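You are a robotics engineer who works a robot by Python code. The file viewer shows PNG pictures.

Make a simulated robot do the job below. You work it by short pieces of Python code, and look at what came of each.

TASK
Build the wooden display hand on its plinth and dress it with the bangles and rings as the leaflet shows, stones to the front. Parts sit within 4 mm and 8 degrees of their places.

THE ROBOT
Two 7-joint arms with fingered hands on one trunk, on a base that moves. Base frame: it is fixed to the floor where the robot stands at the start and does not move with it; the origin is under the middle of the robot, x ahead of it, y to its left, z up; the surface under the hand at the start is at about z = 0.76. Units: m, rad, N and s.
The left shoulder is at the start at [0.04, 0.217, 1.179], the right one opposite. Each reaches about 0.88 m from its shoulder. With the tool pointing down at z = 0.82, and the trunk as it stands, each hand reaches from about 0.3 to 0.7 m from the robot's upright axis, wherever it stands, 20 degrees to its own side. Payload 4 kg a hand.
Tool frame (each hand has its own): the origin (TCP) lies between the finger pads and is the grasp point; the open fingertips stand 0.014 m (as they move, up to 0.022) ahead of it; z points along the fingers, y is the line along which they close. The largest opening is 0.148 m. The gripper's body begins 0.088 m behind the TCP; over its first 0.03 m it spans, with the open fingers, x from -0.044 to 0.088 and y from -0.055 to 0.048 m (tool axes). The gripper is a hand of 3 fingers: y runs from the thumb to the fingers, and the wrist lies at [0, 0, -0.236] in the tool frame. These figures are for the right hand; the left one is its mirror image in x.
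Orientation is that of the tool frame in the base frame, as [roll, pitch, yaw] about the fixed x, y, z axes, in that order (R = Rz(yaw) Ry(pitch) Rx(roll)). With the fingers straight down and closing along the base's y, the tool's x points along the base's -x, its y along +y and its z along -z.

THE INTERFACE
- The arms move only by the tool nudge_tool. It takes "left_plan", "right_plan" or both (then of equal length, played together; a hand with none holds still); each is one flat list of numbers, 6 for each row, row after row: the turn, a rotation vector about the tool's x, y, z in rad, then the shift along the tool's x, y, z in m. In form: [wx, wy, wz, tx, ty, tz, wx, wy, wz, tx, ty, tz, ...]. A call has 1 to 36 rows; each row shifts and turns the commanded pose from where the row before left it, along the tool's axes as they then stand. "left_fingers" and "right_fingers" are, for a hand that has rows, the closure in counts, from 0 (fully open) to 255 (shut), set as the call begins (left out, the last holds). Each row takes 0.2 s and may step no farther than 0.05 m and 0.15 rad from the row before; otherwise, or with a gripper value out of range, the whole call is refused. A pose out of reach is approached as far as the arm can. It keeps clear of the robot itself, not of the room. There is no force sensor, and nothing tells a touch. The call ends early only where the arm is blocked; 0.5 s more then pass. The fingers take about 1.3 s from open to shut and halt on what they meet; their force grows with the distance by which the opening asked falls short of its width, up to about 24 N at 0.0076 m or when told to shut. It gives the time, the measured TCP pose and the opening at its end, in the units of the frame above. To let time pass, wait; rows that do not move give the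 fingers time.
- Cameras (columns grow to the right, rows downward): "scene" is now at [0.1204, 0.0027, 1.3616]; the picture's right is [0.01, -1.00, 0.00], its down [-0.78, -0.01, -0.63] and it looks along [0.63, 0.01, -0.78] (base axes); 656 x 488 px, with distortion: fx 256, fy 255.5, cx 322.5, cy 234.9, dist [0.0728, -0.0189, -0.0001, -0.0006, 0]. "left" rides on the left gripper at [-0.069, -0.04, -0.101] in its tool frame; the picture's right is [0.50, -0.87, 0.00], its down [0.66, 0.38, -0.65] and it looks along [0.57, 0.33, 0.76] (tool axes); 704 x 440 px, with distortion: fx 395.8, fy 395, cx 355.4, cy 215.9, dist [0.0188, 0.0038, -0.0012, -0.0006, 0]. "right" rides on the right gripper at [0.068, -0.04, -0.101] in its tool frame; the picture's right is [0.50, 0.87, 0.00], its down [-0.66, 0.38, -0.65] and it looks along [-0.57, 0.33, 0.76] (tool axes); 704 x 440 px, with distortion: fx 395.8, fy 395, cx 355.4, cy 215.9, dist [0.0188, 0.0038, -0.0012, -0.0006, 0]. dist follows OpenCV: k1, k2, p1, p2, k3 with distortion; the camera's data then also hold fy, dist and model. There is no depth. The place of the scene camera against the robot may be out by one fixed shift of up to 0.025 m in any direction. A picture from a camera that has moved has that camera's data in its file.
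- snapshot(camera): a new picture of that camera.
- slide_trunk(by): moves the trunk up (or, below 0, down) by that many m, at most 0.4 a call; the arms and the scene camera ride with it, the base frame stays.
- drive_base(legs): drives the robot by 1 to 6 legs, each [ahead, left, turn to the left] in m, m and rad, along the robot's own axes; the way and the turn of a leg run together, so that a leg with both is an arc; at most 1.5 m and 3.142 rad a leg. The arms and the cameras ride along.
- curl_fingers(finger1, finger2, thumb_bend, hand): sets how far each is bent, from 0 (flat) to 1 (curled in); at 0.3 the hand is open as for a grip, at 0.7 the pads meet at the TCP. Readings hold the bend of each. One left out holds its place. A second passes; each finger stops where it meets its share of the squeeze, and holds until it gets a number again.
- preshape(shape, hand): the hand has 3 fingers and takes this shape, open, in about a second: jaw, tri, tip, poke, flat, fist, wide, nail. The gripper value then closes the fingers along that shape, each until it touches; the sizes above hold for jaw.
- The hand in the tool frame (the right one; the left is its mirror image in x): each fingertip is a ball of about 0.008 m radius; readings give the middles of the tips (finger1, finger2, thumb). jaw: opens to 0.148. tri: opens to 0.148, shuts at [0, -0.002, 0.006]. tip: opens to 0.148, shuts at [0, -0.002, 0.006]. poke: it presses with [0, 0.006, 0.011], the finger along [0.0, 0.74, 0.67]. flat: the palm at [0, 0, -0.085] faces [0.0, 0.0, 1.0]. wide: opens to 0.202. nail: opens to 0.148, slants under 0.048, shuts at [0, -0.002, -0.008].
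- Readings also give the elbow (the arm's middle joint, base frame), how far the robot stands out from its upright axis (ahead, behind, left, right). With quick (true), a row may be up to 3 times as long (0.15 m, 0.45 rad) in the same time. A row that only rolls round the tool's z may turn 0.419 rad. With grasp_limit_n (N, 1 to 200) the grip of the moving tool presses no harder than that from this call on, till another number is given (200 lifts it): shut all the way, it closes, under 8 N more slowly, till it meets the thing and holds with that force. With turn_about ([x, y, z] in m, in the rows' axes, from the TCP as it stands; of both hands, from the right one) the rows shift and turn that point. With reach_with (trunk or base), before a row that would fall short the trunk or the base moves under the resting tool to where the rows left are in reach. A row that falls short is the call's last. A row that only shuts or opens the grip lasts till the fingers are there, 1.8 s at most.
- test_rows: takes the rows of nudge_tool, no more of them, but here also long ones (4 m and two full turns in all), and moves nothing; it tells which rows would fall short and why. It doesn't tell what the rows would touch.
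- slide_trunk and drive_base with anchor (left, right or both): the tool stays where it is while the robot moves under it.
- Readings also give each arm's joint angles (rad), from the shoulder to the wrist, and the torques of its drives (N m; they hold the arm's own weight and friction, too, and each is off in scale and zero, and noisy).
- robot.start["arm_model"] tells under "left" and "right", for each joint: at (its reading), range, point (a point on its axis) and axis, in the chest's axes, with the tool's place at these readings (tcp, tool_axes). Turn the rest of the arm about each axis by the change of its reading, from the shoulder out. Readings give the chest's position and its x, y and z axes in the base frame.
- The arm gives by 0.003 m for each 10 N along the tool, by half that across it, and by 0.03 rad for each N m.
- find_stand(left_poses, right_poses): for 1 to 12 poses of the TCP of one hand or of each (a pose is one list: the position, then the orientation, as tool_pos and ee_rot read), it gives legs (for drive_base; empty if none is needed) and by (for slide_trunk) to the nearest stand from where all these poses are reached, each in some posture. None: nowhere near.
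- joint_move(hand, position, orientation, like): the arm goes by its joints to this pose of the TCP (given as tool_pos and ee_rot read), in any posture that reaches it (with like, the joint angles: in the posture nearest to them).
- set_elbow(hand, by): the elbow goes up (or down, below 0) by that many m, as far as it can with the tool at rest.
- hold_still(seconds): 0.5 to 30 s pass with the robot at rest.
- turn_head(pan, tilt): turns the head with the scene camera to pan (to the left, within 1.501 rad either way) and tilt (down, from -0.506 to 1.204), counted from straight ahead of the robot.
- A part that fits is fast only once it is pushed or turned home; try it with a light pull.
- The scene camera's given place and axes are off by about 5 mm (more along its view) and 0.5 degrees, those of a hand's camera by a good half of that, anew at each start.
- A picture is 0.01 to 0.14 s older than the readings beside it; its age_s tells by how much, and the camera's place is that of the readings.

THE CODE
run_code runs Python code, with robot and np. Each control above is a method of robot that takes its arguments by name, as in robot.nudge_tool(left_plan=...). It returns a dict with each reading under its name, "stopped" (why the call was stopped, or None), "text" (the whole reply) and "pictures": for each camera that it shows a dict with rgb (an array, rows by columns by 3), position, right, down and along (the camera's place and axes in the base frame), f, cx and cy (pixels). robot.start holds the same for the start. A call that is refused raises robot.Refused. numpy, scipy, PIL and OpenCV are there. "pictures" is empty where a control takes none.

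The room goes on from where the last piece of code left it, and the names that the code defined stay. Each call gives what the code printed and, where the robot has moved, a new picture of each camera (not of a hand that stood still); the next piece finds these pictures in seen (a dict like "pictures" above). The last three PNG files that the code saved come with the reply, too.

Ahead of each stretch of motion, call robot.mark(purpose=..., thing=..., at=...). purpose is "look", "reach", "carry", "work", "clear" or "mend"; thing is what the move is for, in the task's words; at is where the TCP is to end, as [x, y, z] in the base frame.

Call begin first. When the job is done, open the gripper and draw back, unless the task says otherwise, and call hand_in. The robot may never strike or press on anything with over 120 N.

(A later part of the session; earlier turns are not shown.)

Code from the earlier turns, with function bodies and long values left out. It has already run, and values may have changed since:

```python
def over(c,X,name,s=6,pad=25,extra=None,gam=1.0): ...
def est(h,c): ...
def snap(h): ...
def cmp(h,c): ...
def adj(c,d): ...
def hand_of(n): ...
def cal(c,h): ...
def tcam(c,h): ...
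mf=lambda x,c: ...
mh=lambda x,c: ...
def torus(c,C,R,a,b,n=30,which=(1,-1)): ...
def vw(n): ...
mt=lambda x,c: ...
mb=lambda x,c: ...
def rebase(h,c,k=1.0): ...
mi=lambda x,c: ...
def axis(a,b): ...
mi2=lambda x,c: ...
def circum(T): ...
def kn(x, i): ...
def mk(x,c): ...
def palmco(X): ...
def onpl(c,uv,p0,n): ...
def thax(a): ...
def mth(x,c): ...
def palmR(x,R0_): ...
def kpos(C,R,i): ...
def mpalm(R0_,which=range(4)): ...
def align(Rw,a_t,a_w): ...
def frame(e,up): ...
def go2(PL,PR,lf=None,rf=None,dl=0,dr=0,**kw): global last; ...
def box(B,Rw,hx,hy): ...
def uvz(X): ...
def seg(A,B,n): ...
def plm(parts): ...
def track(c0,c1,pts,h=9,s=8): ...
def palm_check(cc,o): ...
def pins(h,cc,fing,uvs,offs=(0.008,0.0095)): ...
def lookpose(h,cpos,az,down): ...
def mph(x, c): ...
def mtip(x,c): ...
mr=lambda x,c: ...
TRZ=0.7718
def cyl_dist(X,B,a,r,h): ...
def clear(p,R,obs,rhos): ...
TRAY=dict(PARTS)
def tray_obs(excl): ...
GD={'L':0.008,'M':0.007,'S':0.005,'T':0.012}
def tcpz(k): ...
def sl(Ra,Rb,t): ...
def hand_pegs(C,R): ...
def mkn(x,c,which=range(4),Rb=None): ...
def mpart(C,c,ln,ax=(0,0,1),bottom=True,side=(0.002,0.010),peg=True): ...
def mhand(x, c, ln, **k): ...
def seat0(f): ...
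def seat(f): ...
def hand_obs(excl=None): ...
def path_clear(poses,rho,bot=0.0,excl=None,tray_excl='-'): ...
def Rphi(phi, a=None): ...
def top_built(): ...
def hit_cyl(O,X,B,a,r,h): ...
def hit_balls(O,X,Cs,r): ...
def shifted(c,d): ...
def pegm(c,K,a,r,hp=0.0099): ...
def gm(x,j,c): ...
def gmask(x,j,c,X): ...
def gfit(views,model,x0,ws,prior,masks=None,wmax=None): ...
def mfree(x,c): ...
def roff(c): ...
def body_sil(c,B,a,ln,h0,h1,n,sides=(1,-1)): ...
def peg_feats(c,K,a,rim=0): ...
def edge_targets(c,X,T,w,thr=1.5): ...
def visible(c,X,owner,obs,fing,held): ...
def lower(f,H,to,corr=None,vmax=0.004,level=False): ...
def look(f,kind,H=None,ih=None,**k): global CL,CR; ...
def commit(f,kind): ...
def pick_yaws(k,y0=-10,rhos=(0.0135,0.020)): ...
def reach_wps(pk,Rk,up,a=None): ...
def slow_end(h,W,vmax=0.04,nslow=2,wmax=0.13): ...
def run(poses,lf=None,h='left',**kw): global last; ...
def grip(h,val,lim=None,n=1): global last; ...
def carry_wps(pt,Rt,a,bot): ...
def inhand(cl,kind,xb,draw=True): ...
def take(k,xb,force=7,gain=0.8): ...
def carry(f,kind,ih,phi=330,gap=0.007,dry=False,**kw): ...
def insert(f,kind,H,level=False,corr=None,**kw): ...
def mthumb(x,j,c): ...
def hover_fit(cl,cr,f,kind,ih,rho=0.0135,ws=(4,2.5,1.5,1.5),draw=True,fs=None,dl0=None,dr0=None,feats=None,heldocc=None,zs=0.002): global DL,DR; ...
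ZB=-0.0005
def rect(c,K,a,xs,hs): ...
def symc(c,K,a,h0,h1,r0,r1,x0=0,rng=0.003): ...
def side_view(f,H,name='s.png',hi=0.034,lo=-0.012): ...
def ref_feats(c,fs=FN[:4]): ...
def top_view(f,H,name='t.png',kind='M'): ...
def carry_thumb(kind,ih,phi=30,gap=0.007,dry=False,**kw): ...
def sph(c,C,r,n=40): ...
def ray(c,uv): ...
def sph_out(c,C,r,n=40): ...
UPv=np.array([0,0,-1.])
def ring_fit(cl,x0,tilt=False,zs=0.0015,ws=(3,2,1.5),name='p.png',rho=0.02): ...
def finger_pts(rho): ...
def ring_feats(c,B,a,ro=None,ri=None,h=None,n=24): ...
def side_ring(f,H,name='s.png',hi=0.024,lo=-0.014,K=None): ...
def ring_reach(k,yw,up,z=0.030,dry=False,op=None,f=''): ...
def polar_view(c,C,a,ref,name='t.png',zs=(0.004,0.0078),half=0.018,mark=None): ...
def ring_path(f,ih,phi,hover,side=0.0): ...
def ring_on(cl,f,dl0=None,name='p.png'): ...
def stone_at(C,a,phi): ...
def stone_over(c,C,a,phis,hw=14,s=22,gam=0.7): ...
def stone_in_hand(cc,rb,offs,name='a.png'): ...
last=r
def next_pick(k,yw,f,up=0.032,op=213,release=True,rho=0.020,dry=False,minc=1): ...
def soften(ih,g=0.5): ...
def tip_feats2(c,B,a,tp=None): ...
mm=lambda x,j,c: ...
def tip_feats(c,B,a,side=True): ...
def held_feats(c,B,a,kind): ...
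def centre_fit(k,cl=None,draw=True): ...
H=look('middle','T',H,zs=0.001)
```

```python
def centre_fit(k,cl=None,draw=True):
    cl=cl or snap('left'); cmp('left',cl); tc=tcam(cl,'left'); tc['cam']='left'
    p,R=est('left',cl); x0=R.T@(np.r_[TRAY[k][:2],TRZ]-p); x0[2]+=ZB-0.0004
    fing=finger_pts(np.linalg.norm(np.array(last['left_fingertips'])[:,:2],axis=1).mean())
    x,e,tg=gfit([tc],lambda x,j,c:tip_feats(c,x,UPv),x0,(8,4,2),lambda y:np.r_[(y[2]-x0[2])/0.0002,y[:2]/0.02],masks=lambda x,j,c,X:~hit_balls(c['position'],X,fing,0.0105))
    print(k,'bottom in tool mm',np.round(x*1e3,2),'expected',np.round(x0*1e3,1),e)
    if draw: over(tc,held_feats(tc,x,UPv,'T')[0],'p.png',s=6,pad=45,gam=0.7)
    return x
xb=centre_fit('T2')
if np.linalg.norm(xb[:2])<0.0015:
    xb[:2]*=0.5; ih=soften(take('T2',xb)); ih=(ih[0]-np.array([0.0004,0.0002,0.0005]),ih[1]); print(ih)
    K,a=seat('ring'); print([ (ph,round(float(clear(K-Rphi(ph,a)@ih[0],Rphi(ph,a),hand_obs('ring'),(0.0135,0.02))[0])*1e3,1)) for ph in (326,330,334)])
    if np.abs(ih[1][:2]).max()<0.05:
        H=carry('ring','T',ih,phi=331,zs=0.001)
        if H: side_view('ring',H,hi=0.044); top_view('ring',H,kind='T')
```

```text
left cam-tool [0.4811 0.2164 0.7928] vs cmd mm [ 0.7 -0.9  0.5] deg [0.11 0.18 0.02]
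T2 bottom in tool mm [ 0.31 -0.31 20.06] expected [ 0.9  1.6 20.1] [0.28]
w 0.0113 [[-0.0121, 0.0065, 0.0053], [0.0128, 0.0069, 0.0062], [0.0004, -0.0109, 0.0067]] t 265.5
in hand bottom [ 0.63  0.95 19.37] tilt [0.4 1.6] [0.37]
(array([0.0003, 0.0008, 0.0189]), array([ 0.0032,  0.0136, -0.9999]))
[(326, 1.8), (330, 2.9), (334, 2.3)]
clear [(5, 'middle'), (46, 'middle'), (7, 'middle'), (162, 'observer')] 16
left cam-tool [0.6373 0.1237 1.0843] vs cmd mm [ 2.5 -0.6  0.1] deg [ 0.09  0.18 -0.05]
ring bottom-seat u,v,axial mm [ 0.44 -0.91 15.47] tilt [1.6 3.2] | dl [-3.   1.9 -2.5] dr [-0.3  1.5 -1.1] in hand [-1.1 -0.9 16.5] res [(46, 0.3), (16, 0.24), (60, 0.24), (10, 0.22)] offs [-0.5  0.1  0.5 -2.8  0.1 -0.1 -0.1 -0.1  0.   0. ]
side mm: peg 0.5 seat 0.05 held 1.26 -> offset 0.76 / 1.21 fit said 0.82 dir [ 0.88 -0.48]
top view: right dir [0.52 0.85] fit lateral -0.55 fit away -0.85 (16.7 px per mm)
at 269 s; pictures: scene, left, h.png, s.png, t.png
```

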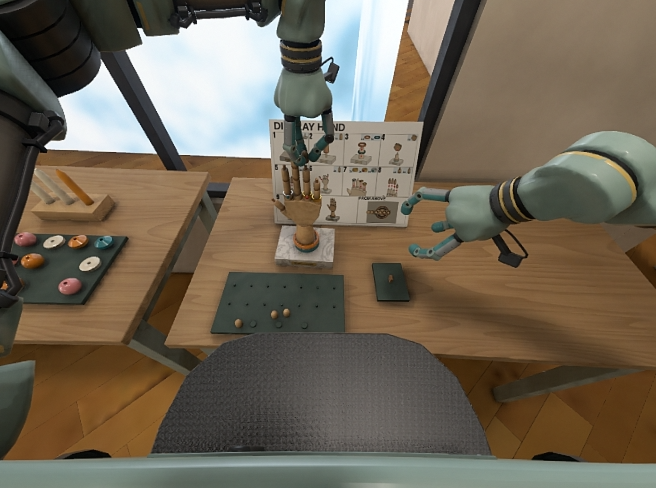

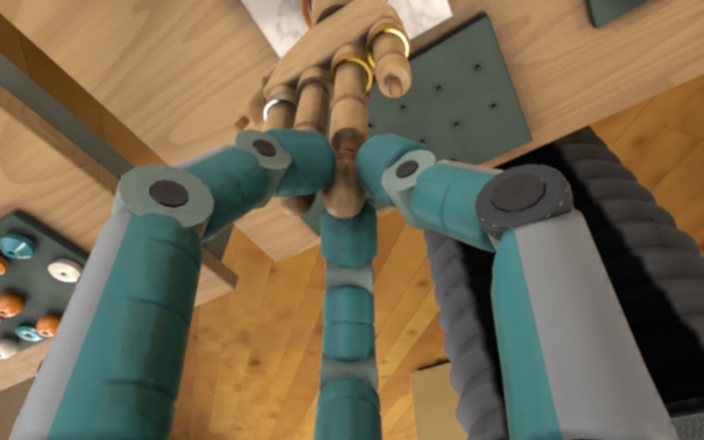

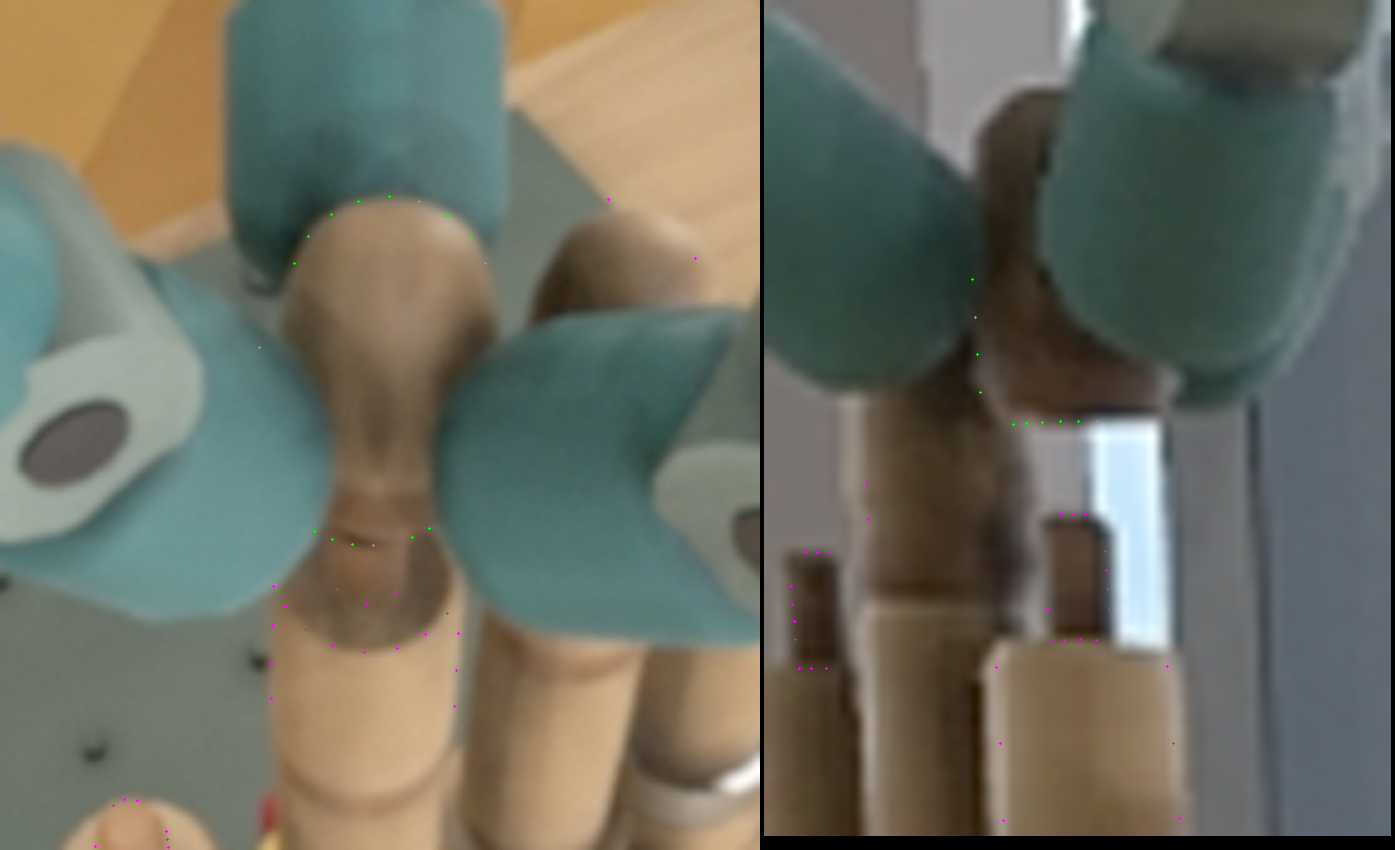

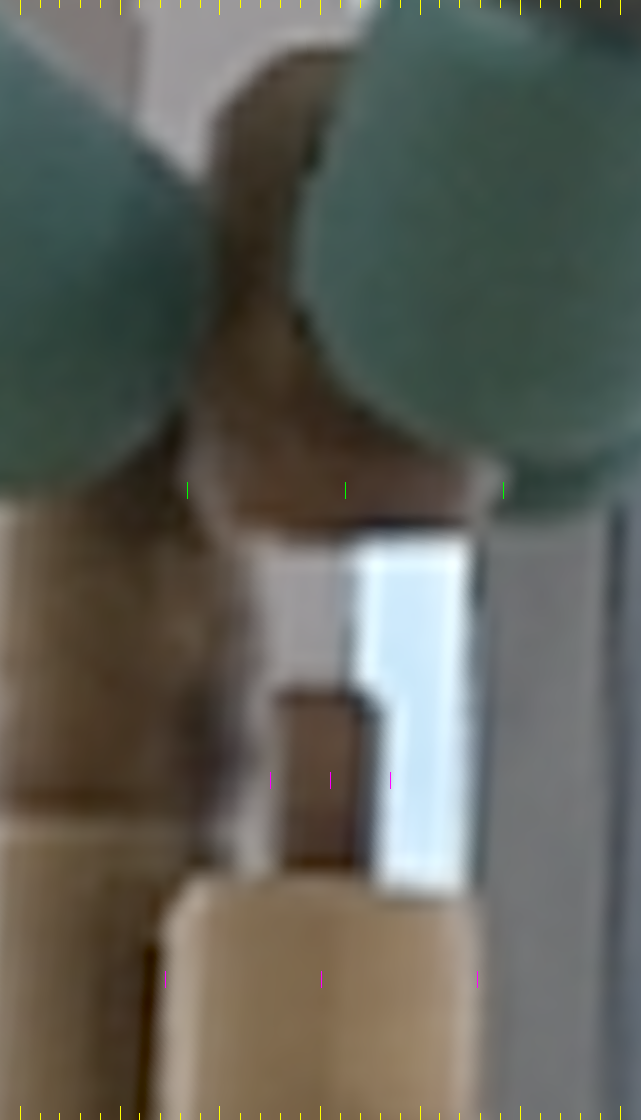

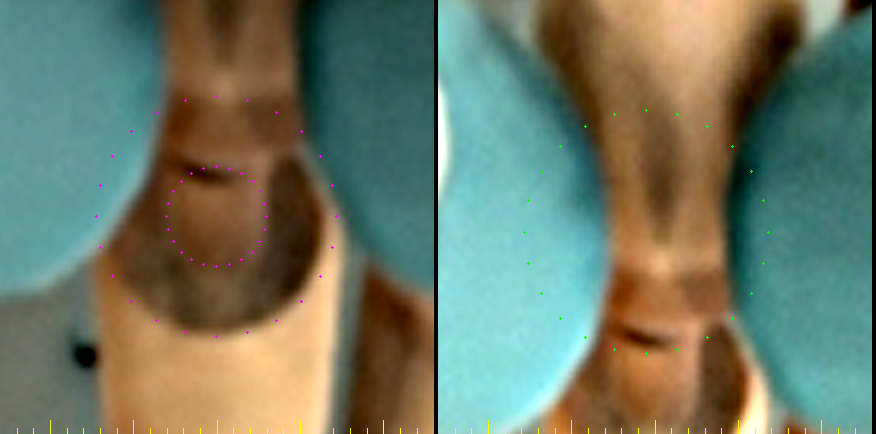

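```python
H['rel'][2]=0.0170; H['ih']=(np.array([0.0,0.0008,0.0185]),UPv.copy())
lower('ring',H,0.0058,corr=(1.0,-0.05)); H=look('ring','T',H,zs=0.0005); side_view('ring',H,hi=0.034)
```

```text
left cam-tool [0.6356 0.1253 1.0723] vs cmd mm [ 1.7  0.8 -0.7] deg [ 0.25  0.15 -0.09]
ring bottom-seat u,v,axial mm [-0.19  0.37  5.48] tilt [-0.6  0.2] | dl [-1.5  0.   1.5] dr [-0.1  1.5 -1.1] in hand [-0.3  1.  18.5] res [(55, 0.31), (18, 0.23), (50, 0.45), (11, 0.2)] offs [-0.3  0.3  1.8 -0.4 -0.2  0.2  0.3 -0.3  0.   0. ]
side mm: peg 0.2 seat -0.1 held -1.22 -> offset -1.42 / -1.12 fit said -0.35 dir [ 0.88 -0.48]
at 270 s; pictures: scene, left, h.png, s.png
```

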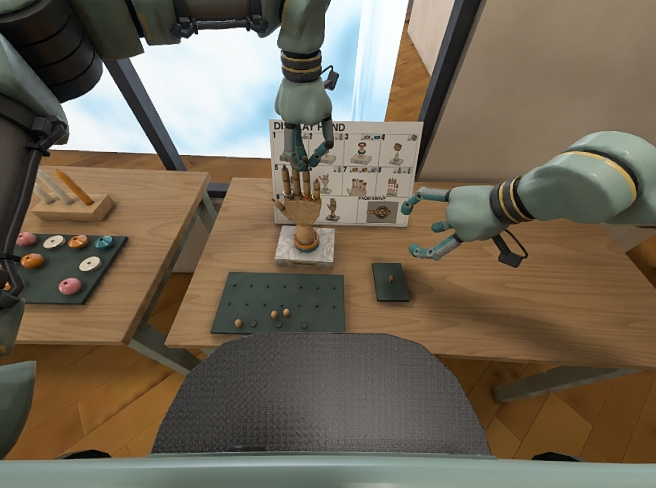

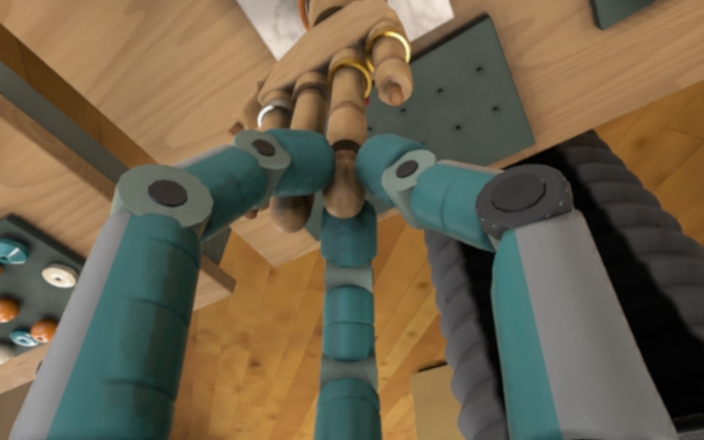

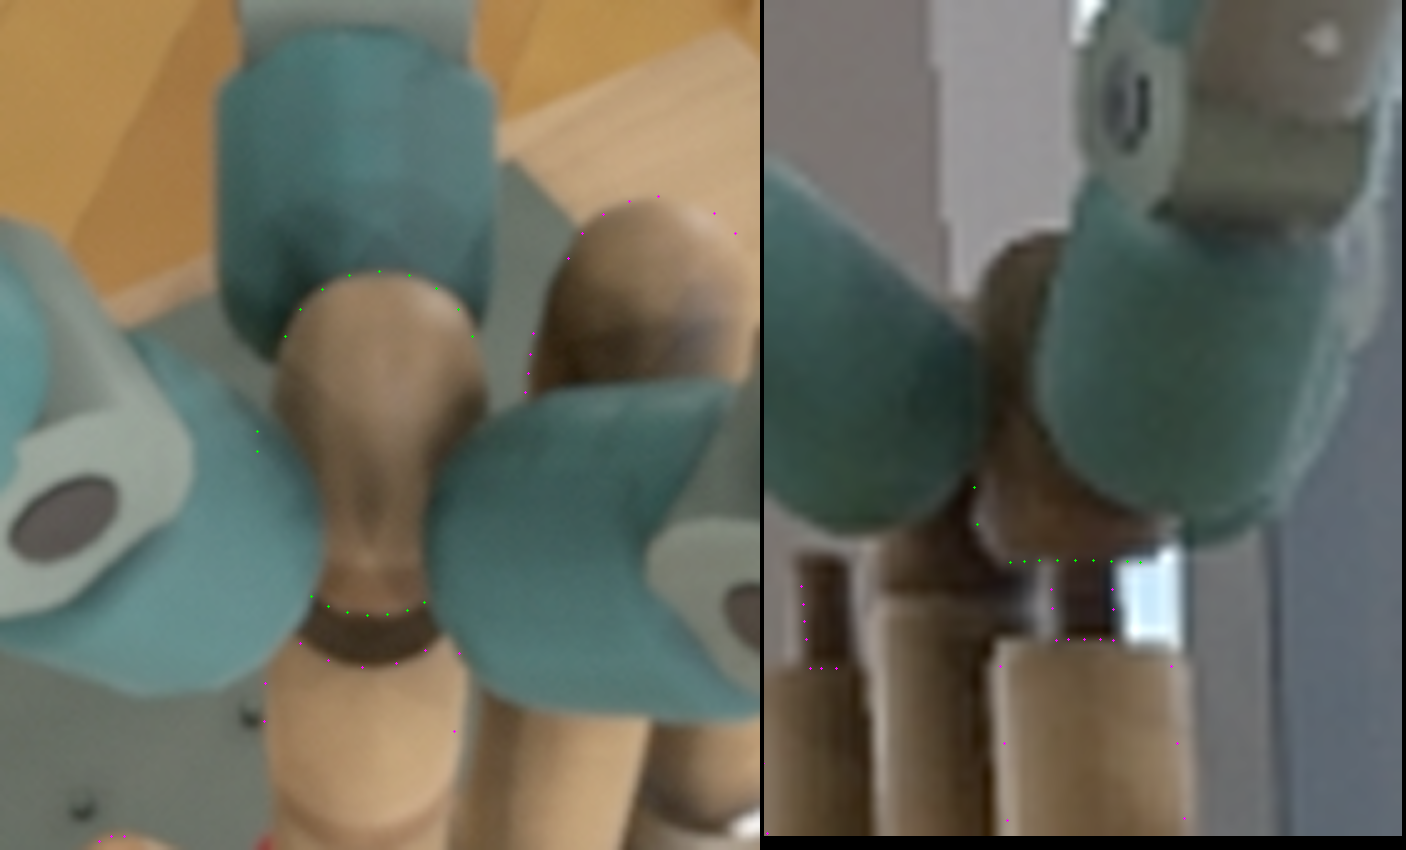

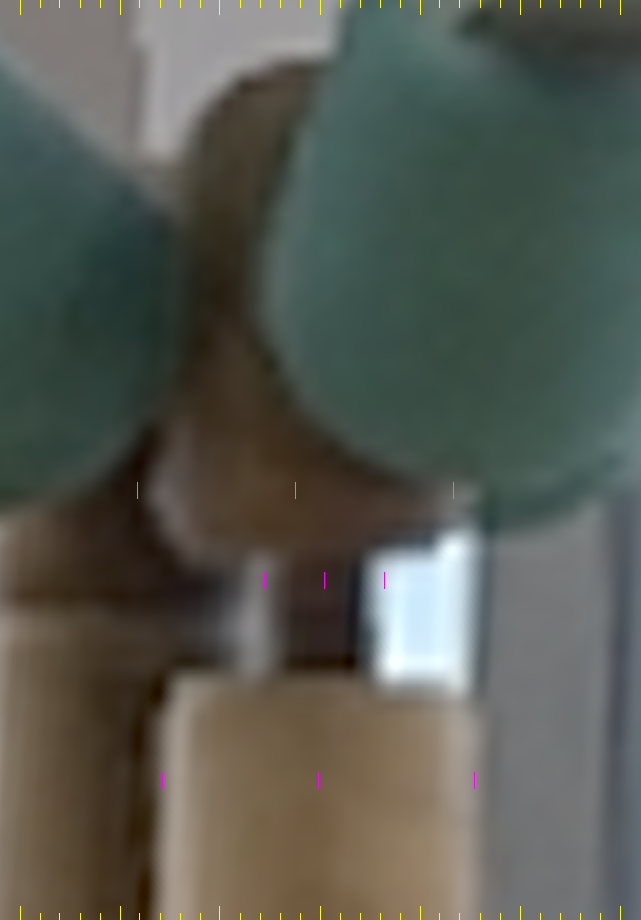

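```python
H['rel'][2]=0.0061
lower('ring',H,-0.0003,corr=(-0.25,0.3)); H=look('ring','T',H,zs=0.0005); side_view('ring',H,hi=0.034)
```

```text
left cam-tool [0.6348 0.1244 1.0664] vs cmd mm [ 0.7  0.3 -0.2] deg [0.1  0.23 0.02]
ring bottom-seat u,v,axial mm [ 0.89 -1.13 -0.37] tilt [-2.8  1.2] | dl [-0.9  0.6  1.3] dr [ 0.2  1.3 -1.1] in hand [-1.4  0.5 18.2] res [(52, 0.36), (18, 0.2), (36, 0.26), (11, 0.25)] offs [-0.2  0.2  1.7 -0.5 -0.3  0.9  0.1 -0.3  0.   0. ]
side mm: peg 2.95 seat 0.25 held 0.19 -> offset -2.76 / -0.06 fit said 1.33 dir [ 0.88 -0.48]
at 272 s; pictures: scene, left, h.png, s.png
```

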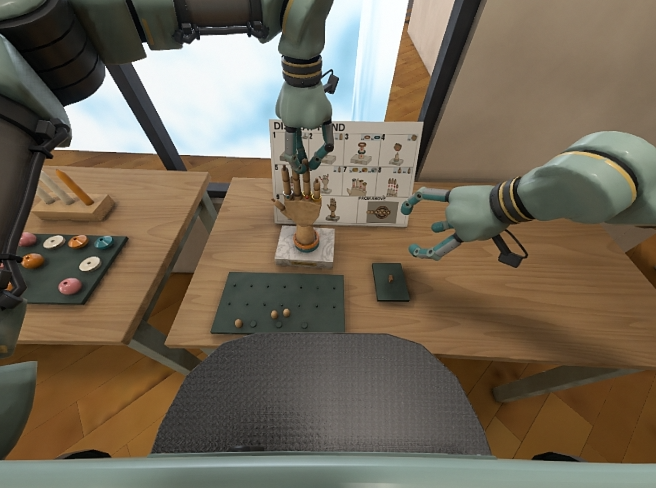

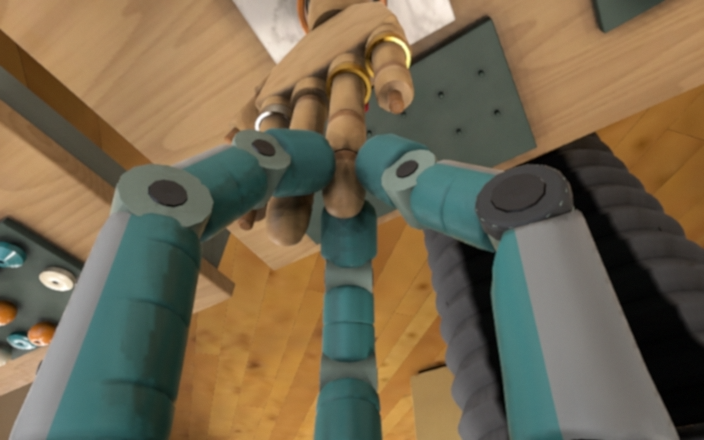

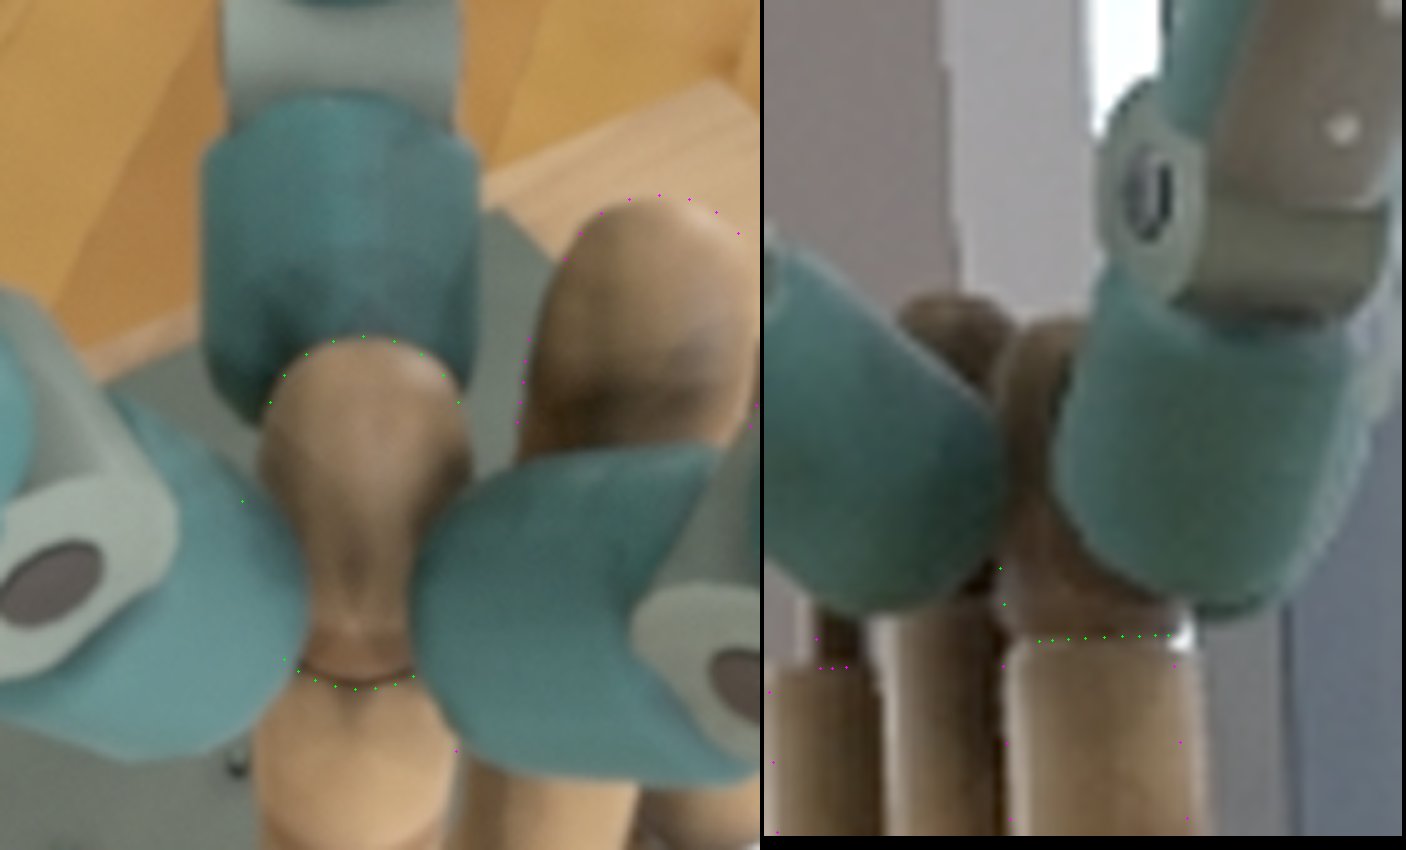

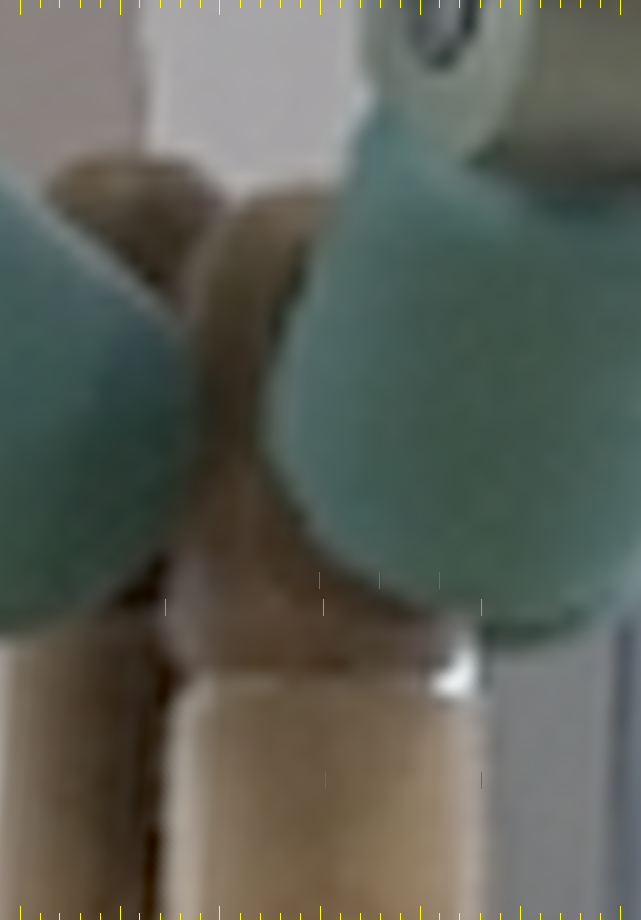

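```python
commit('ring','T')
py=[(y,float(c_)) for y,c_ in pick_yaws('T3',33)]; print(py); print([(y,float(c_)) for y,c_ in pick_yaws('T4',3)])
best=max(py,key=lambda t:t[1]); print(best)
if best[1]>5: xb=next_pick('T3',best[0],'index',up=0.046)
```

```text
[(-27, -3.4), (-17, -7.9), (-7, -11.9), (3, -14.1), (13, -11.9), (23, -7.6), (33, -3.1), (43, 0.9), (53, 4.4), (63, 7.3), (73, 4.2), (83, 0.7), (93, -3.4)]
[(-57, -14.1), (-47, -11.9), (-37, -7.6), (-27, -3.1), (-17, 0.9), (-7, 4.4), (3, 7.3), (13, 4.2), (23, 0.7), (33, -3.4), (43, -7.9), (53, -11.9), (63, -14.1)]
(63, 7.3)
clear [(5, 'ring'), (59, 'middle'), (1000, ''), (157, 'observer')] 18
w 0.0256 [[-0.0172, 0.0101, 0.006], [0.0176, 0.0091, 0.006], [-0.0001, -0.0205, 0.0057]] t 272.8
left cam-tool [0.4388 0.2241 0.793 ] vs cmd mm [-0.3  0.5  0.7] deg [ 0.33  0.02 -0.23]
T3 bottom in tool mm [-0.65 -0.59 20.28] expected [-0.6 -0.5 20.3] [0.36]
at 277 s; pictures: scene, left, p.png
```

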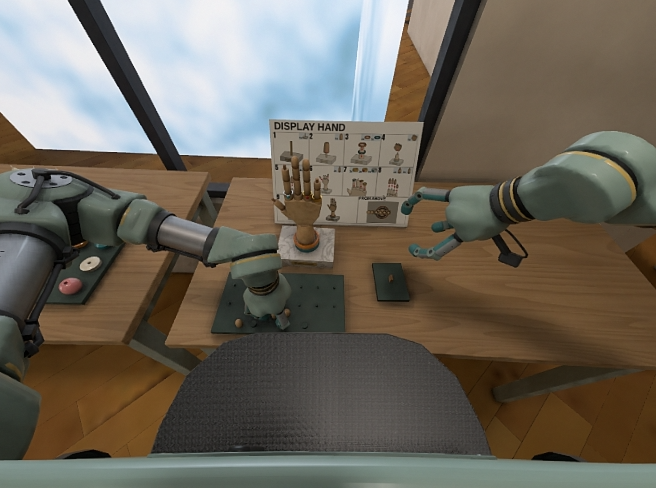

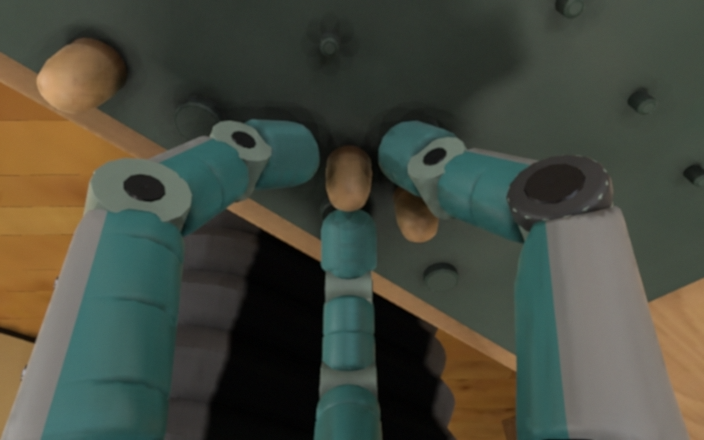

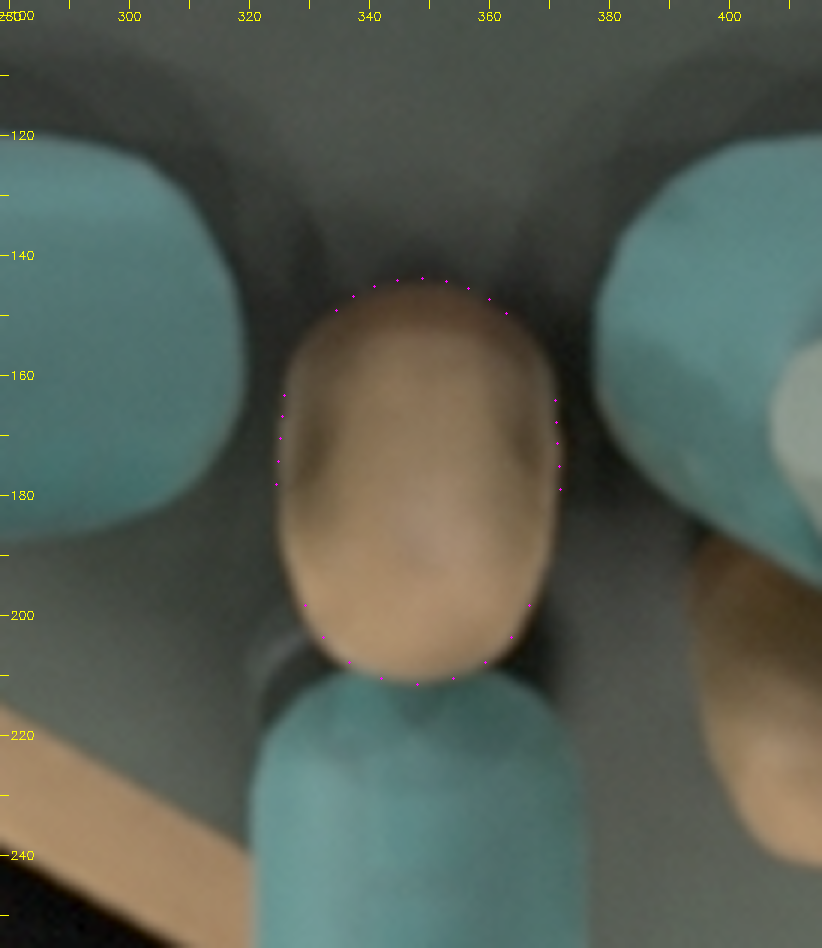

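```python
print(last['left_fingertips'])
ih=soften(take('T3',xb*[0.8,0.8,1]),0.3); ih=(ih[0]-np.array([0.0004,0.0002,0.0005]),ih[1]); print(ih)
K,a=seat('index'); print([ (ph,round(float(clear(K-Rphi(ph,a)@ih[0],Rphi(ph,a),hand_obs('index'),(0.0135,0.02))[0])*1e3,1)) for ph in (26,30,34)])
if np.abs(ih[1][:2]).max()<0.03:
    H=carry('index','T',ih,phi=30,zs=0.0005)
    if H: side_view('index',H,hi=0.044); top_view('index',H,kind='T')
```

```text
[[-0.0172, 0.0101, 0.006], [0.0176, 0.0091, 0.006], [-0.0001, -0.0205, 0.0057]]
w 0.0117 [[-0.0108, 0.0063, 0.0062], [0.012, 0.0069, 0.0049], [0.0007, -0.0127, 0.006]] t 278.2
in hand bottom [ 1.06  0.61 20.24] tilt [-3.3 -3.1] [0.32]
(array([0.0003, 0.0001, 0.0197]), array([-0.0171, -0.0162, -0.9997]))
[(26, 1.7), (30, 2.7), (34, 1.5)]
clear [(3, 'middle'), (106, 'middle'), (5, 'middle'), (200, 'observer')] 16
left cam-tool [0.6441 0.1701 1.0815] vs cmd mm [ 1.9  1.2 -2.4] deg [0.22 0.13 0.16]
index bottom-seat u,v,axial mm [ 0.61  1.06 14.07] tilt [ 2.6 -2.8] | dl [-1.3 -0.7  1.3] dr [-0.8  1.2 -1.1] in hand [ 0.1  1.2 20.1] res [(29, 0.39), (16, 0.19), (46, 0.33), (6, 0.05)] offs [-1.1 -0.2  1.3  0.3  0.4 -0.1 -0.3  0.1  0.   0. ]
side mm: peg -1.2 seat -1.6 held -4.02 -> offset -2.82 / -2.42 fit said 0.08 dir [ 0.9  -0.44]
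top view: right dir [-0.48  0.88] fit lateral 0.65 fit away -1.04 (16.7 px per mm)
at 282 s; pictures: scene, left, h.png, s.png, t.png
```

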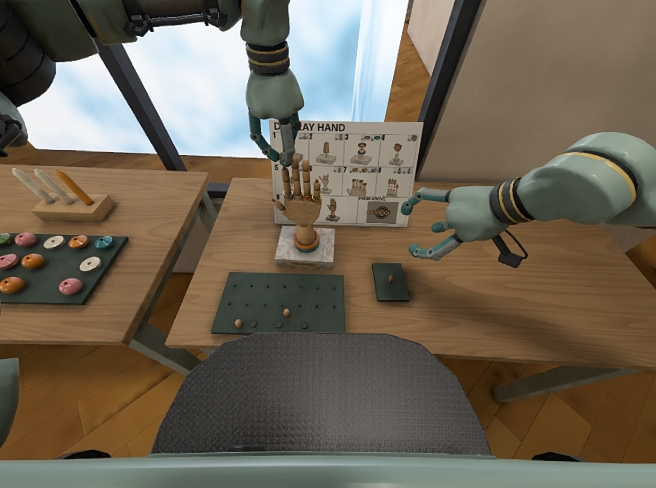

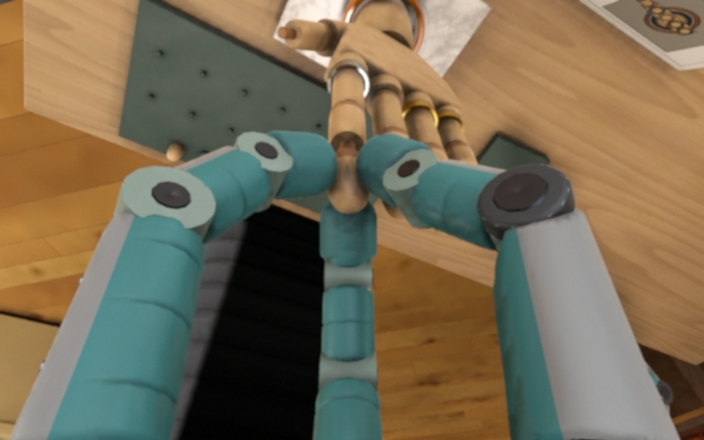

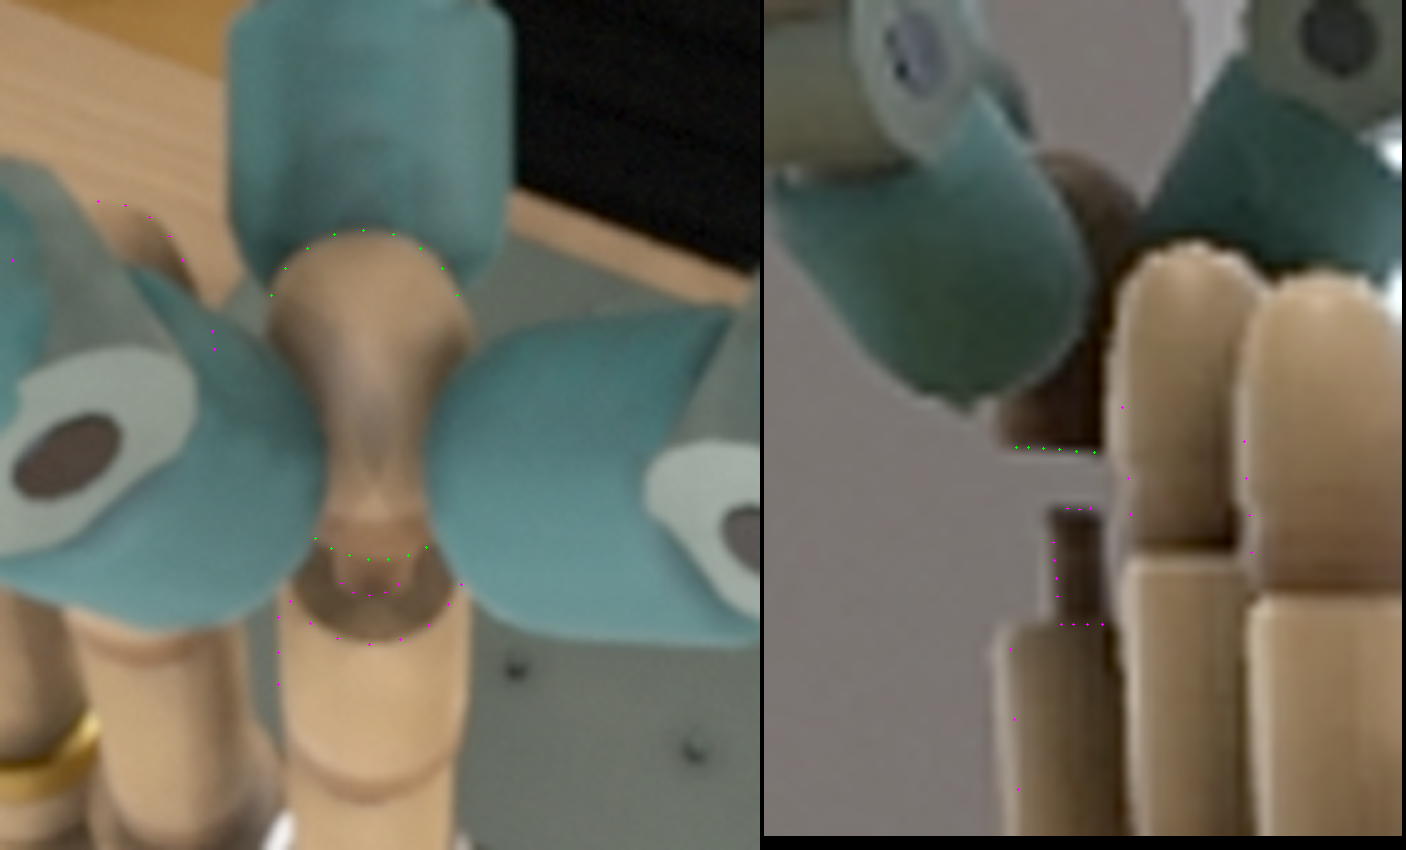

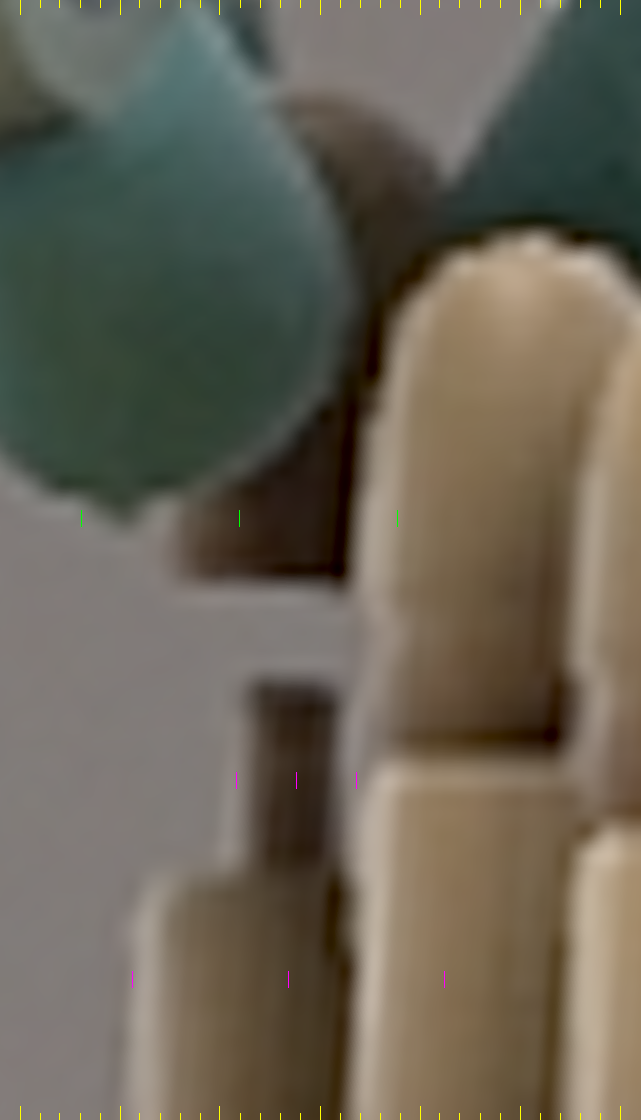

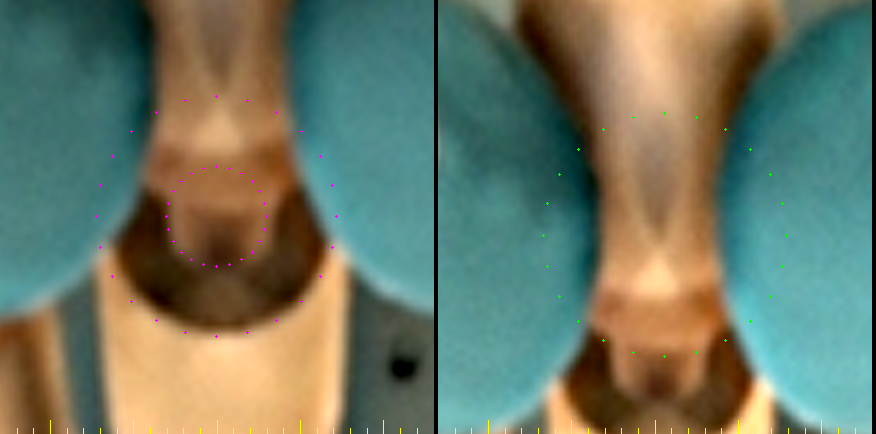

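```python
H['rel'][2]=0.0145
lower('index',H,0.0058,corr=(0.85,0.6)); H=look('index','T',H,zs=0.0005); side_view('index',H,hi=0.034)
```

```text
left cam-tool [0.642  0.1695 1.0732] vs cmd mm [ 0.6  1.1 -2. ] deg [0.07 0.16 0.18]
index bottom-seat u,v,axial mm [-0.46  0.37  6.27] tilt [ 2.8 -2.5] | dl [-1.4 -0.3  1.9] dr [-0.9  0.6 -0.9] in hand [ 0.2  1.2 20.1] res [(29, 0.26), (15, 0.11), (44, 0.48), (7, 0.17)] offs [-2.2 -0.2  0.4  0.2 -0.   0.  -0.1  0.   0.   0. ]
side mm: peg -1.5 seat -3.0 held -0.29 -> offset 1.21 / 2.71 fit said -0.58 dir [ 0.9  -0.44]
at 283 s; pictures: scene, left, h.png, s.png
```

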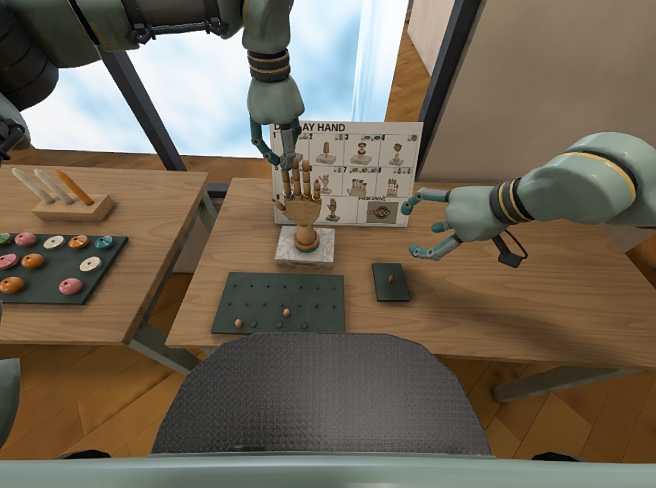

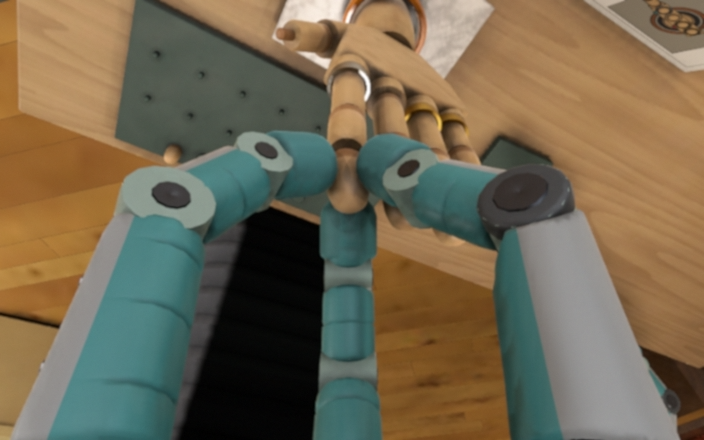

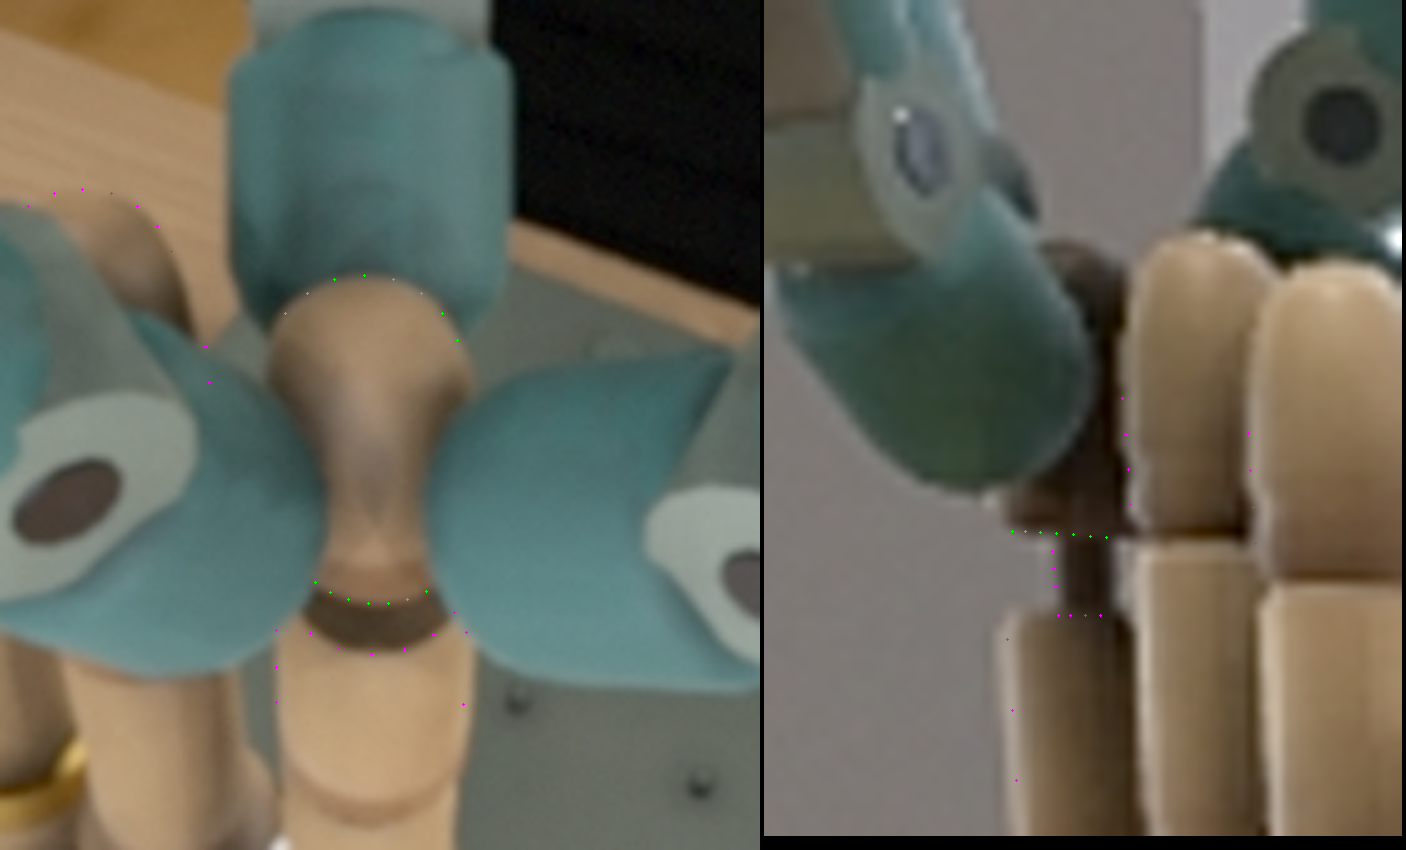

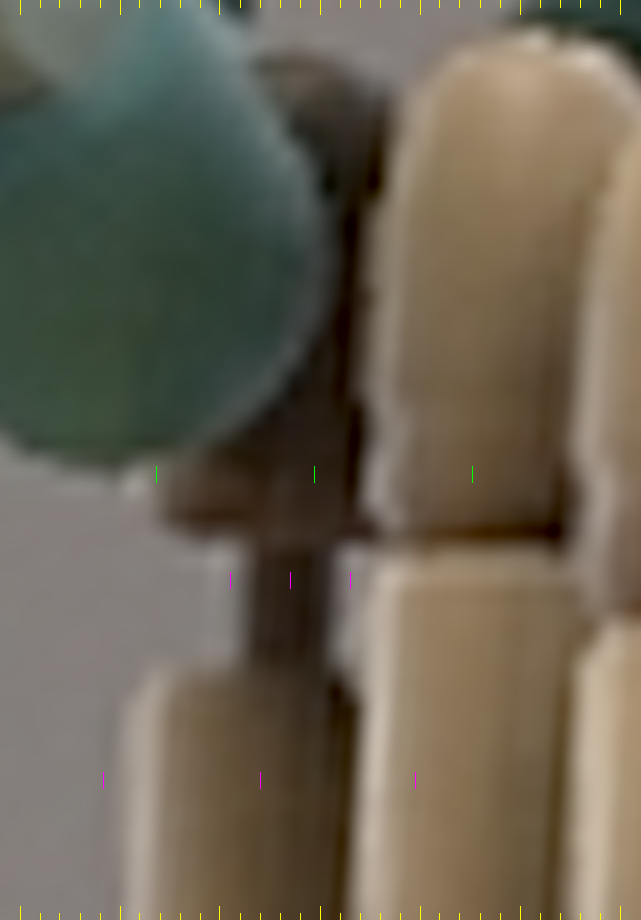

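```python
H['rel'][2]=0.0065; a=seat('index')[1]; v=a+(H['a']-a)*0.6; H['a']=v/np.linalg.norm(v)
lower('index',H,-0.0003,corr=(-0.4,0.2),level=True); H=look('index','T',H,zs=0.0005); side_view('index',H,hi=0.034)
```

```text
left cam-tool [0.6429 0.1695 1.0685] vs cmd mm [1.7 0.7 0.1] deg [ 0.42 -0.02  0.11]
index bottom-seat u,v,axial mm [-0.99 -0.56  0.44] tilt [-1.3 -1.1] | dl [-2.2  0.2  1. ] dr [-0.7  0.7 -0.9] in hand [-0.3  0.5 20.4] res [(30, 0.58), (17, 0.27), (36, 0.21), (6, 0.06)] offs [-0.   1.1  0.4  0.  -0.3 -0.3  0.  -0.   0.   0. ]
side mm: peg -1.35 seat 0.55 held -4.1 -> offset -2.75 / -4.65 fit said -0.64 dir [ 0.9  -0.44]
at 285 s; pictures: scene, left, h.png, s.png
```

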